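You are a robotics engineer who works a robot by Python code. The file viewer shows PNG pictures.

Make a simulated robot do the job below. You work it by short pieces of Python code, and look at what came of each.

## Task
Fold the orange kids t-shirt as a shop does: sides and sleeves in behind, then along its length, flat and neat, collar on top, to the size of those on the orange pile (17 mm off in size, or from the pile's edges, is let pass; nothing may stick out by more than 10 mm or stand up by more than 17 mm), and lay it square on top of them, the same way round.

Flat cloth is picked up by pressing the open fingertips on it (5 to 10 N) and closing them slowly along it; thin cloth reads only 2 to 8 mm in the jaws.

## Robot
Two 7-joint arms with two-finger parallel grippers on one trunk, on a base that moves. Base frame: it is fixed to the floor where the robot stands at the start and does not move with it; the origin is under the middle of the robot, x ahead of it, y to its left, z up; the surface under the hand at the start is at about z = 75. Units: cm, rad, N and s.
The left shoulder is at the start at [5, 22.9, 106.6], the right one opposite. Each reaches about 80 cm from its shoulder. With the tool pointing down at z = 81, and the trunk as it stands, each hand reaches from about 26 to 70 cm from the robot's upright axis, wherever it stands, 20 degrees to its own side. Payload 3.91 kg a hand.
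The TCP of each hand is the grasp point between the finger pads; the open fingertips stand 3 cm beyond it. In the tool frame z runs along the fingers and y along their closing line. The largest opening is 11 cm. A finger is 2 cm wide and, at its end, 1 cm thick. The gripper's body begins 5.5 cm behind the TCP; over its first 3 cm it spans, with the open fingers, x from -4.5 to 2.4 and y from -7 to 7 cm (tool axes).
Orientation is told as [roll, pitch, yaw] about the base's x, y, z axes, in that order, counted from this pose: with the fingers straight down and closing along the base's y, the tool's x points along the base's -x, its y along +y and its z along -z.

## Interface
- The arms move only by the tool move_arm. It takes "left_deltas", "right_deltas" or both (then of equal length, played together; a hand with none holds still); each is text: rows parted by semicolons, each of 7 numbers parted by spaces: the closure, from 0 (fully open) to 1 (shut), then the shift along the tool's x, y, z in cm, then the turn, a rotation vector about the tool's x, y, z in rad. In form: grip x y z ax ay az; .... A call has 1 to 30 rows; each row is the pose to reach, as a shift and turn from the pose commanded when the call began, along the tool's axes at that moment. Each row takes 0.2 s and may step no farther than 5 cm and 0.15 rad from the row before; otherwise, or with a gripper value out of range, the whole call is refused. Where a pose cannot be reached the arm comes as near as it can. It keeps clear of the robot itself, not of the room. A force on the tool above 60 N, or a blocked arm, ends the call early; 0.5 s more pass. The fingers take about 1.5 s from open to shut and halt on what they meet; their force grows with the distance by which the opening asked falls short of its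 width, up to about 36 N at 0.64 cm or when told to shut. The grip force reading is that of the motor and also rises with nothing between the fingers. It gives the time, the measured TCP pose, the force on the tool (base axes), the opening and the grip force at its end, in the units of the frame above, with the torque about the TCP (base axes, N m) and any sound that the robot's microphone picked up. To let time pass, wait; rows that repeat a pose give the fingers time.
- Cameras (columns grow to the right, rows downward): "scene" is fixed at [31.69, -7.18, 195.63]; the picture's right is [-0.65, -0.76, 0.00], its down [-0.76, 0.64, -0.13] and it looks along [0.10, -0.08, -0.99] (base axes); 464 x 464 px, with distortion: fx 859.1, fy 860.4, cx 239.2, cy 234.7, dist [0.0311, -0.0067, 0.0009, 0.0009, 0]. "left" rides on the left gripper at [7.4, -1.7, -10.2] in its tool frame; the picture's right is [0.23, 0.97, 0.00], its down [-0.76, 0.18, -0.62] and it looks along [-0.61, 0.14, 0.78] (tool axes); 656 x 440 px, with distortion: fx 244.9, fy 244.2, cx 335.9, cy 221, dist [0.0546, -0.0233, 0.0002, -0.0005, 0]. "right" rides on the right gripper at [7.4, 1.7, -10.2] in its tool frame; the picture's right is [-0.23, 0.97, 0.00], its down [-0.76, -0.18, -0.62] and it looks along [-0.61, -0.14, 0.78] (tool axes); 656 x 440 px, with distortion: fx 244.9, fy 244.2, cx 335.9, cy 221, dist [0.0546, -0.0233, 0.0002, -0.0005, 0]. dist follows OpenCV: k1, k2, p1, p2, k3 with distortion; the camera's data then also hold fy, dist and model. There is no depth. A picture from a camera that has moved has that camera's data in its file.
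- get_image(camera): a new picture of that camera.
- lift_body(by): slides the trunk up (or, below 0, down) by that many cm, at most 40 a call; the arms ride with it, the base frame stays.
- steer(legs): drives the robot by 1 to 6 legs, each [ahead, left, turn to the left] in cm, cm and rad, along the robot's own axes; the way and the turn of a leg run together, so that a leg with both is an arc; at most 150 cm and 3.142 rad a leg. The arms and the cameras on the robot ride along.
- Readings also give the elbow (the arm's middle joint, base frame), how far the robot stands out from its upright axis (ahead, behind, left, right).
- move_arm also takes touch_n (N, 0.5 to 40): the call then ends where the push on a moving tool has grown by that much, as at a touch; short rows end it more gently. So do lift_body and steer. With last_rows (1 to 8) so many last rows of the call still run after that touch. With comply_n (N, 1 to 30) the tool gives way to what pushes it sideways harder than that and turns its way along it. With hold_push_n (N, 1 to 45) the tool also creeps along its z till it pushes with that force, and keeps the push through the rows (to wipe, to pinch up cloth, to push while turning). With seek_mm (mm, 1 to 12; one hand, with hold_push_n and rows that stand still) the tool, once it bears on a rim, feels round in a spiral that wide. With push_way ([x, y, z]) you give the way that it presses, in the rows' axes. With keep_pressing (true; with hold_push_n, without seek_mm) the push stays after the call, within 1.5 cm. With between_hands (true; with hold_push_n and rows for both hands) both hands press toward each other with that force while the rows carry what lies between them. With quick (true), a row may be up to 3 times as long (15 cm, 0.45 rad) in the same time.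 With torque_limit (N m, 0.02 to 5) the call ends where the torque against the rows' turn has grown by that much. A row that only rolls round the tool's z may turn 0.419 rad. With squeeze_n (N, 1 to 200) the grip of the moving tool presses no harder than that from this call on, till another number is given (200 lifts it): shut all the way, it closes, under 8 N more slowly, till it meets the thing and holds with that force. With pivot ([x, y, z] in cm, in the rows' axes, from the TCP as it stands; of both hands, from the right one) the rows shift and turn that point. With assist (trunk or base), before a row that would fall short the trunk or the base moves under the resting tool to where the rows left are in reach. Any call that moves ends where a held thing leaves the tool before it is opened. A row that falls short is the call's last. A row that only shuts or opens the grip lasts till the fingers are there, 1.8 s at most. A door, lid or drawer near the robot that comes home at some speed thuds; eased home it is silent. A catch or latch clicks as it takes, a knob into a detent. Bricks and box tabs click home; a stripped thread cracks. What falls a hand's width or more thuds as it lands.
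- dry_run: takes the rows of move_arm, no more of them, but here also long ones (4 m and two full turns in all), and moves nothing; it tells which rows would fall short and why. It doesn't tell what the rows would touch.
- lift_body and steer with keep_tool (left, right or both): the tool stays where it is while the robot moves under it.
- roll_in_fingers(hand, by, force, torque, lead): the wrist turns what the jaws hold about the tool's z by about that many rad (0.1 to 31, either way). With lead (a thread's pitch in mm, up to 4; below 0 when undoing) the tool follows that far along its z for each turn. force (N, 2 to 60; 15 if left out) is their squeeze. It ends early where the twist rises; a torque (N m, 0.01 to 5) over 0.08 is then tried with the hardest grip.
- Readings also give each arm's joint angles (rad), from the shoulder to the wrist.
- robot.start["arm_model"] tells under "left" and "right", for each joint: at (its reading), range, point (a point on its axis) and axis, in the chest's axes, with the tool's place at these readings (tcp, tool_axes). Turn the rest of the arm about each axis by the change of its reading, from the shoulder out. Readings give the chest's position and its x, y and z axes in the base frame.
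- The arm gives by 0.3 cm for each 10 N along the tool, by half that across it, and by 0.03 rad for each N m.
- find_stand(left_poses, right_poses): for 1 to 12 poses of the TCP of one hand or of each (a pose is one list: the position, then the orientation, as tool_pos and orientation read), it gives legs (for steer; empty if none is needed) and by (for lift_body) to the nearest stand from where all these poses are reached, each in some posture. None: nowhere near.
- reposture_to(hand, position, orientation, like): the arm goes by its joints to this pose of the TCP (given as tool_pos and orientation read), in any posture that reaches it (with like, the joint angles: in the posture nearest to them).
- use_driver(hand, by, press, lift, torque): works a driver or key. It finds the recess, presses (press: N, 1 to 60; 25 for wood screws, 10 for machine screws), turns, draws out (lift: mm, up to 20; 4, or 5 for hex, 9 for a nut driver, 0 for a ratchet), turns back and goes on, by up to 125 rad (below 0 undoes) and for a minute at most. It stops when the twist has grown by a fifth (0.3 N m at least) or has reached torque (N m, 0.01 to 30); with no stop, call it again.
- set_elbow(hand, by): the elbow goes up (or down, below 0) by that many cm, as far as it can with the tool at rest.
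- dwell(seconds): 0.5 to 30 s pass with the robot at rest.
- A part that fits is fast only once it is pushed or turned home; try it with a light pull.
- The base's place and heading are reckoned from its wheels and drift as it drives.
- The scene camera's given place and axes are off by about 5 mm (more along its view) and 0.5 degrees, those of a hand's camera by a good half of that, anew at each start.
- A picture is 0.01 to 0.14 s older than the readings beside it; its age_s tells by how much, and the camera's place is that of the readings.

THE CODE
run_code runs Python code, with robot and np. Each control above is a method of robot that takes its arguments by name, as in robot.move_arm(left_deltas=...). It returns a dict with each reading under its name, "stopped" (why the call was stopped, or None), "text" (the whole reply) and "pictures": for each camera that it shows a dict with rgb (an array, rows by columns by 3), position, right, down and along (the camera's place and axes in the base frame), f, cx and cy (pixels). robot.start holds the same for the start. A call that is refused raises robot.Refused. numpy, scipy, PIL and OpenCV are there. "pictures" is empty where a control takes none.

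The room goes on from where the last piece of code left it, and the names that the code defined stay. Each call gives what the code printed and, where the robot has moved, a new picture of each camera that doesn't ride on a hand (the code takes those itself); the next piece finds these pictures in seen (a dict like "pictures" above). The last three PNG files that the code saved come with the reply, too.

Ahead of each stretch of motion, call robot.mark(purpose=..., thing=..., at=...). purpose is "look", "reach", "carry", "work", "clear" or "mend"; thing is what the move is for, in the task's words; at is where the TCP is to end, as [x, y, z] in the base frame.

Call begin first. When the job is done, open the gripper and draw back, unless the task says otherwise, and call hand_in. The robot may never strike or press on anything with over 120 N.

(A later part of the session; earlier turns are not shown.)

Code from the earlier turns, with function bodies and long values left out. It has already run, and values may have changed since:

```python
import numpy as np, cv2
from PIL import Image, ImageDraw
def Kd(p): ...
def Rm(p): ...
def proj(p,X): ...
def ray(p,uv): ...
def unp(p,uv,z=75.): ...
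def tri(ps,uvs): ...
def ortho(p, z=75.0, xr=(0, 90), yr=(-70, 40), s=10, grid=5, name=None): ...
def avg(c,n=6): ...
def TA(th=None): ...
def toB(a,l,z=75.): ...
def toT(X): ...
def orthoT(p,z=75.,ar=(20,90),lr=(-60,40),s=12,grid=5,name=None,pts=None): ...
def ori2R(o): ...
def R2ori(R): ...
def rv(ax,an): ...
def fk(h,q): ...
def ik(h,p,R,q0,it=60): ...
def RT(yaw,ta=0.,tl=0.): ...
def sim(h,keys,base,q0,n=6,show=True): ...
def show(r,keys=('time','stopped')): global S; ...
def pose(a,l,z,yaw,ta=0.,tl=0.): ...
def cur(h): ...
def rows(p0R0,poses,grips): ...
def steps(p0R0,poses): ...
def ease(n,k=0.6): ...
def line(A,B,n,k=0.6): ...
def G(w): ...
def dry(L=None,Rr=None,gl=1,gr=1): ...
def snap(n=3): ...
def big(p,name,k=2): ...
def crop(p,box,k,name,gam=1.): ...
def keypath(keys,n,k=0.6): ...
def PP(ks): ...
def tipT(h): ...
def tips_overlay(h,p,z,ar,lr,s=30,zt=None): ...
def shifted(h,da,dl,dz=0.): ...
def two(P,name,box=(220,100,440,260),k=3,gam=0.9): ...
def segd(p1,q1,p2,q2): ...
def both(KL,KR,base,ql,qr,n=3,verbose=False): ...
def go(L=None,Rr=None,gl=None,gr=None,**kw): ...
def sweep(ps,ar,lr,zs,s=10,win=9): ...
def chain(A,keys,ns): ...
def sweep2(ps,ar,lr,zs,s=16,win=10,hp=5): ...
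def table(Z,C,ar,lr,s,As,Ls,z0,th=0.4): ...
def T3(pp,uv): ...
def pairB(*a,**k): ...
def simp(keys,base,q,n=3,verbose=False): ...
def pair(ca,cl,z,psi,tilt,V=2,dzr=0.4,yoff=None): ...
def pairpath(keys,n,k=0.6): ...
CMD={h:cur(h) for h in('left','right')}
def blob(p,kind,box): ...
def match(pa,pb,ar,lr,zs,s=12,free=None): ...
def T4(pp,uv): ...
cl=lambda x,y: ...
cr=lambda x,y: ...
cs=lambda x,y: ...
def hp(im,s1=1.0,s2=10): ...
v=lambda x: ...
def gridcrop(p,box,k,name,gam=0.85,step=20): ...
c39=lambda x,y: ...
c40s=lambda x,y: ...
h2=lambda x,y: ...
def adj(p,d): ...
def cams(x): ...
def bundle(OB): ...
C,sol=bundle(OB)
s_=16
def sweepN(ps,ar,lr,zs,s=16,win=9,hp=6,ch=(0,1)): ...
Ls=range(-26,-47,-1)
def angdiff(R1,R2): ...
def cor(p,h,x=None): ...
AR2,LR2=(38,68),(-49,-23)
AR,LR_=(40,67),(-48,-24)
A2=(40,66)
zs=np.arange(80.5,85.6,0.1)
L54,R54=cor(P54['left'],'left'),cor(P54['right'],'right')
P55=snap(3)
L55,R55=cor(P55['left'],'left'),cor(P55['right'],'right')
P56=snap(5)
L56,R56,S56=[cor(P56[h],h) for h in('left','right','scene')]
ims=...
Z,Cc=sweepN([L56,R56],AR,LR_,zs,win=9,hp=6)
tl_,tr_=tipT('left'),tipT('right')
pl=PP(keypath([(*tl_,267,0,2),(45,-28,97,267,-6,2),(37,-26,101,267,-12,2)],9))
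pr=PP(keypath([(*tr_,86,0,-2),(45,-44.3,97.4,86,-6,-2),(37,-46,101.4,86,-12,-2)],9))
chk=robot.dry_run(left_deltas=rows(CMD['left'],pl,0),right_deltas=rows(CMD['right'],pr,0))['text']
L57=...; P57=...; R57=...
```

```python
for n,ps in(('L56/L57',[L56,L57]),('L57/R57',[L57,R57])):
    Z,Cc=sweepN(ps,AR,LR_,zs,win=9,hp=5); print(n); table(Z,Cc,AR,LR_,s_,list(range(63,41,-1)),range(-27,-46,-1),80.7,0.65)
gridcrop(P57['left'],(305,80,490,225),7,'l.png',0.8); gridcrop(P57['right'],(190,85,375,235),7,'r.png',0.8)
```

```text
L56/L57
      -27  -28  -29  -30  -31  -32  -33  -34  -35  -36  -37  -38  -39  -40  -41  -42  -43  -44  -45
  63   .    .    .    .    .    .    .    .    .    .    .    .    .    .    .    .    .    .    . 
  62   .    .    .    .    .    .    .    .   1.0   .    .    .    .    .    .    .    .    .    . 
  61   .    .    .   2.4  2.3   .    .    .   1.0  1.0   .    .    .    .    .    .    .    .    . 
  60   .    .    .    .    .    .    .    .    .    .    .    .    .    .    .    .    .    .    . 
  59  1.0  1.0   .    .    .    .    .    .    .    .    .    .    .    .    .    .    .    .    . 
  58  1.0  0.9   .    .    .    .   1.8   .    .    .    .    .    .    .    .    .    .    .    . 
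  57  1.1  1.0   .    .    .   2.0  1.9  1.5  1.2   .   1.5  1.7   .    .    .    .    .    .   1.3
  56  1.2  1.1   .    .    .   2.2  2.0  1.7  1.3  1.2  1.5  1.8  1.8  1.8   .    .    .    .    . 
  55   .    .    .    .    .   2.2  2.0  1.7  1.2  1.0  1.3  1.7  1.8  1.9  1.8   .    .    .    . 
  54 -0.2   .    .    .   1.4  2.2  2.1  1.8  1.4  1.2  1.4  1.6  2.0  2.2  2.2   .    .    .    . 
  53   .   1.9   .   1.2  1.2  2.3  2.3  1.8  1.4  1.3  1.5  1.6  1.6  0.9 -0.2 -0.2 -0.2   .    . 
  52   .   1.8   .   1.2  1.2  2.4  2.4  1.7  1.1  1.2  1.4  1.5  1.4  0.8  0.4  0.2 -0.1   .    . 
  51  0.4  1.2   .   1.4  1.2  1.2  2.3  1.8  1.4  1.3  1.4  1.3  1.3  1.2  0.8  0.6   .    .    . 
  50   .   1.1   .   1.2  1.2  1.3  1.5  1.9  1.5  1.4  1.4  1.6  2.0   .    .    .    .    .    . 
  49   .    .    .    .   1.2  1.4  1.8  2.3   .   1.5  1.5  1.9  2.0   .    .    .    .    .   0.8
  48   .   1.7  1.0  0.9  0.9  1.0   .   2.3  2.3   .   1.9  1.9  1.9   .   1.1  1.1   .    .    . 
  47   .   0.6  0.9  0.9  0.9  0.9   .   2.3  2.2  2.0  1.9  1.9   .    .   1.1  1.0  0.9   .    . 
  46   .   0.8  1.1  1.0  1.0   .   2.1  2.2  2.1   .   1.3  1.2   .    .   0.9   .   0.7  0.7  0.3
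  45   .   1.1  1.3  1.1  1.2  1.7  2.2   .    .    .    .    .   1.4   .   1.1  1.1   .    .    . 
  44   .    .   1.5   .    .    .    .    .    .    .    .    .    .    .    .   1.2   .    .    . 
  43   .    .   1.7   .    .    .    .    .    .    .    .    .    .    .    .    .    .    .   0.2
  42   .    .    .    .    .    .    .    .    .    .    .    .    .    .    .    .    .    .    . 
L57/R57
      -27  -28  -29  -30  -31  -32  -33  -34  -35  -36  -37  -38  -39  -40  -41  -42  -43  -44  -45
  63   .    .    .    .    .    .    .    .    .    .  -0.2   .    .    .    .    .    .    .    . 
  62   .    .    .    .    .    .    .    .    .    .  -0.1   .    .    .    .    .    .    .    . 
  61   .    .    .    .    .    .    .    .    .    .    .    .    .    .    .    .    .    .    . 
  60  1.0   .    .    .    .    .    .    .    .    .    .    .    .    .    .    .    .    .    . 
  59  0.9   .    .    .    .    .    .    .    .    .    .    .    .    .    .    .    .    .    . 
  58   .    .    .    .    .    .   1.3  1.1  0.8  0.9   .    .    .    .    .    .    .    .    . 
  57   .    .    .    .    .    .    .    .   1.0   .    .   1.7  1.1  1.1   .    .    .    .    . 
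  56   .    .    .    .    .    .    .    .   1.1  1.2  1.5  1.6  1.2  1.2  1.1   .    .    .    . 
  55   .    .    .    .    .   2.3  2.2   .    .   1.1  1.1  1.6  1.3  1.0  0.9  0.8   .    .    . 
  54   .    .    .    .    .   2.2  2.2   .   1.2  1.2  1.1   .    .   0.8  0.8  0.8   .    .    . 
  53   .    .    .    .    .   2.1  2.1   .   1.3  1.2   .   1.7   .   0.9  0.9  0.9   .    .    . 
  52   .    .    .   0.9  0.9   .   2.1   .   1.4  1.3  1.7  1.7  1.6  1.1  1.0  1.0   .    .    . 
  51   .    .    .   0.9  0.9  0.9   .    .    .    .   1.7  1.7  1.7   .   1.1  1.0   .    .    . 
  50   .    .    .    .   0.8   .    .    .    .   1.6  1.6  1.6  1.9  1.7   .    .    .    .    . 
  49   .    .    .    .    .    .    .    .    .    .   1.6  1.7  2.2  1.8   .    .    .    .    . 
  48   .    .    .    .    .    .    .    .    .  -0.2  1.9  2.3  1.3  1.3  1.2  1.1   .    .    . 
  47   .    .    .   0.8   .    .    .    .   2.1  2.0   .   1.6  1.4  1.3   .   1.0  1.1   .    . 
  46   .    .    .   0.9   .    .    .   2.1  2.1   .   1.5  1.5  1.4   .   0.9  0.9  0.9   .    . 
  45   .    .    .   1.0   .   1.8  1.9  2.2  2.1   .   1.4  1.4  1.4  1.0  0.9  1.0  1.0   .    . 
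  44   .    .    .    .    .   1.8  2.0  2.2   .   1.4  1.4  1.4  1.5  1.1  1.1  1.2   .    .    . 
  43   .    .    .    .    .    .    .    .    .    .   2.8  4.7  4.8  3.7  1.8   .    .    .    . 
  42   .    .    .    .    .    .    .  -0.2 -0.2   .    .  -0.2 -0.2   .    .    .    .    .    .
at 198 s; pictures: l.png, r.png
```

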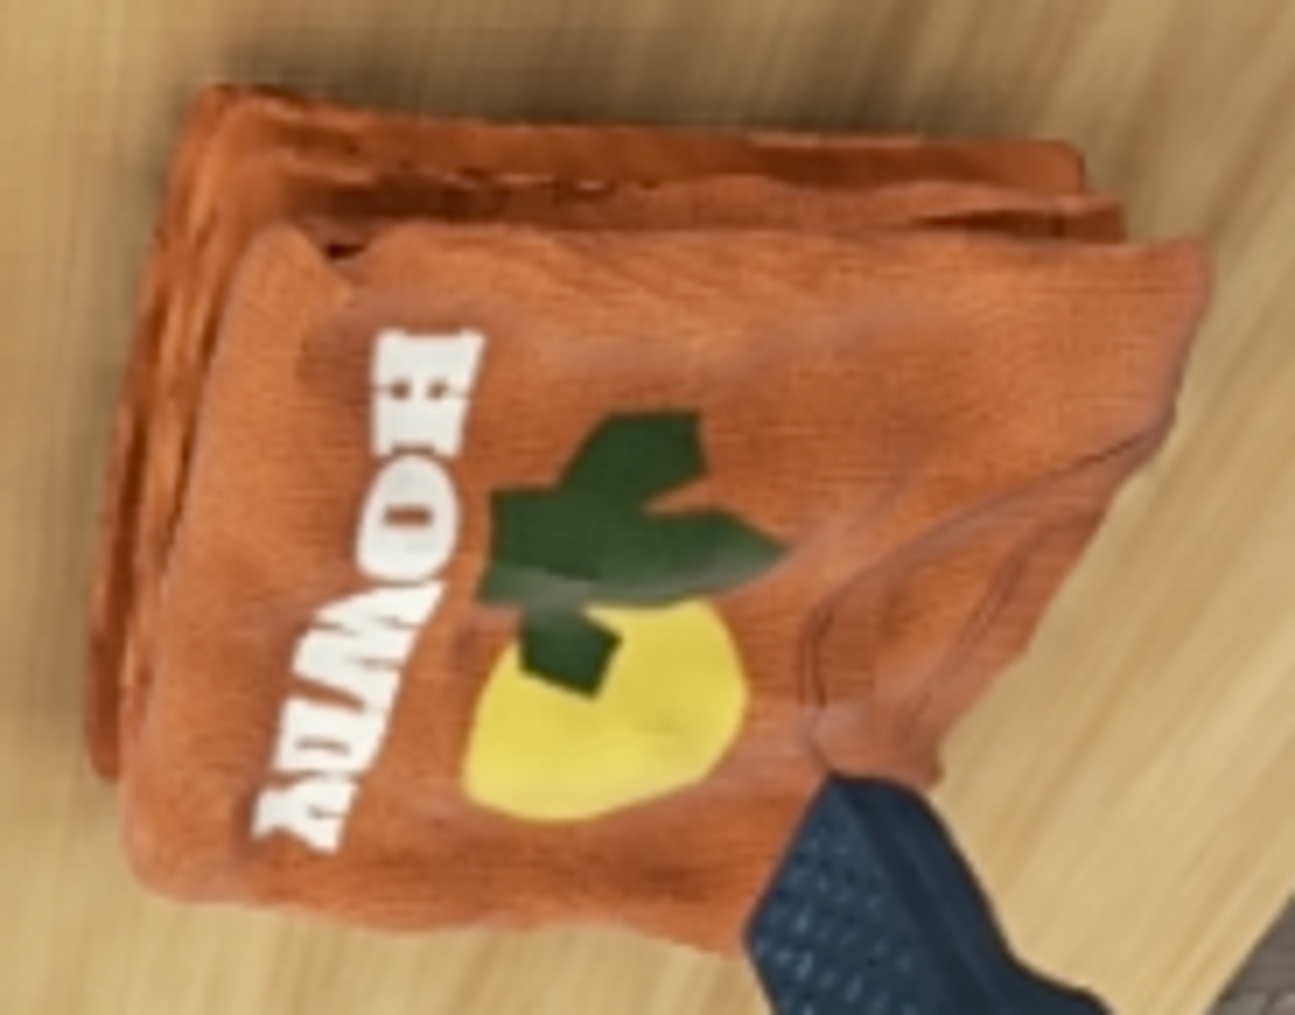

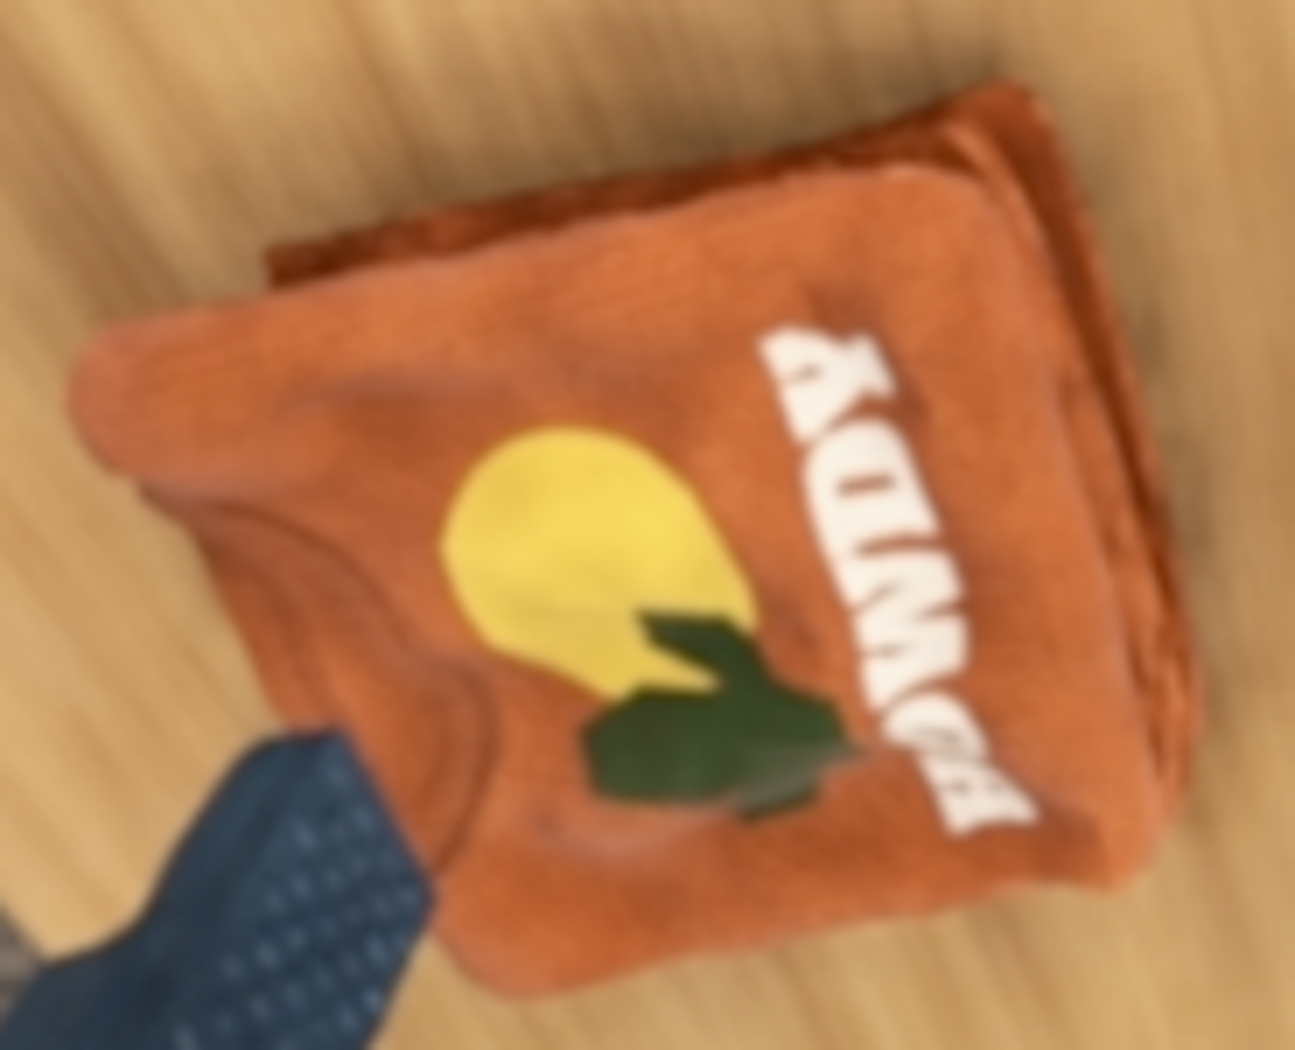

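Request:
hand_in()

```text
Handed in.
```

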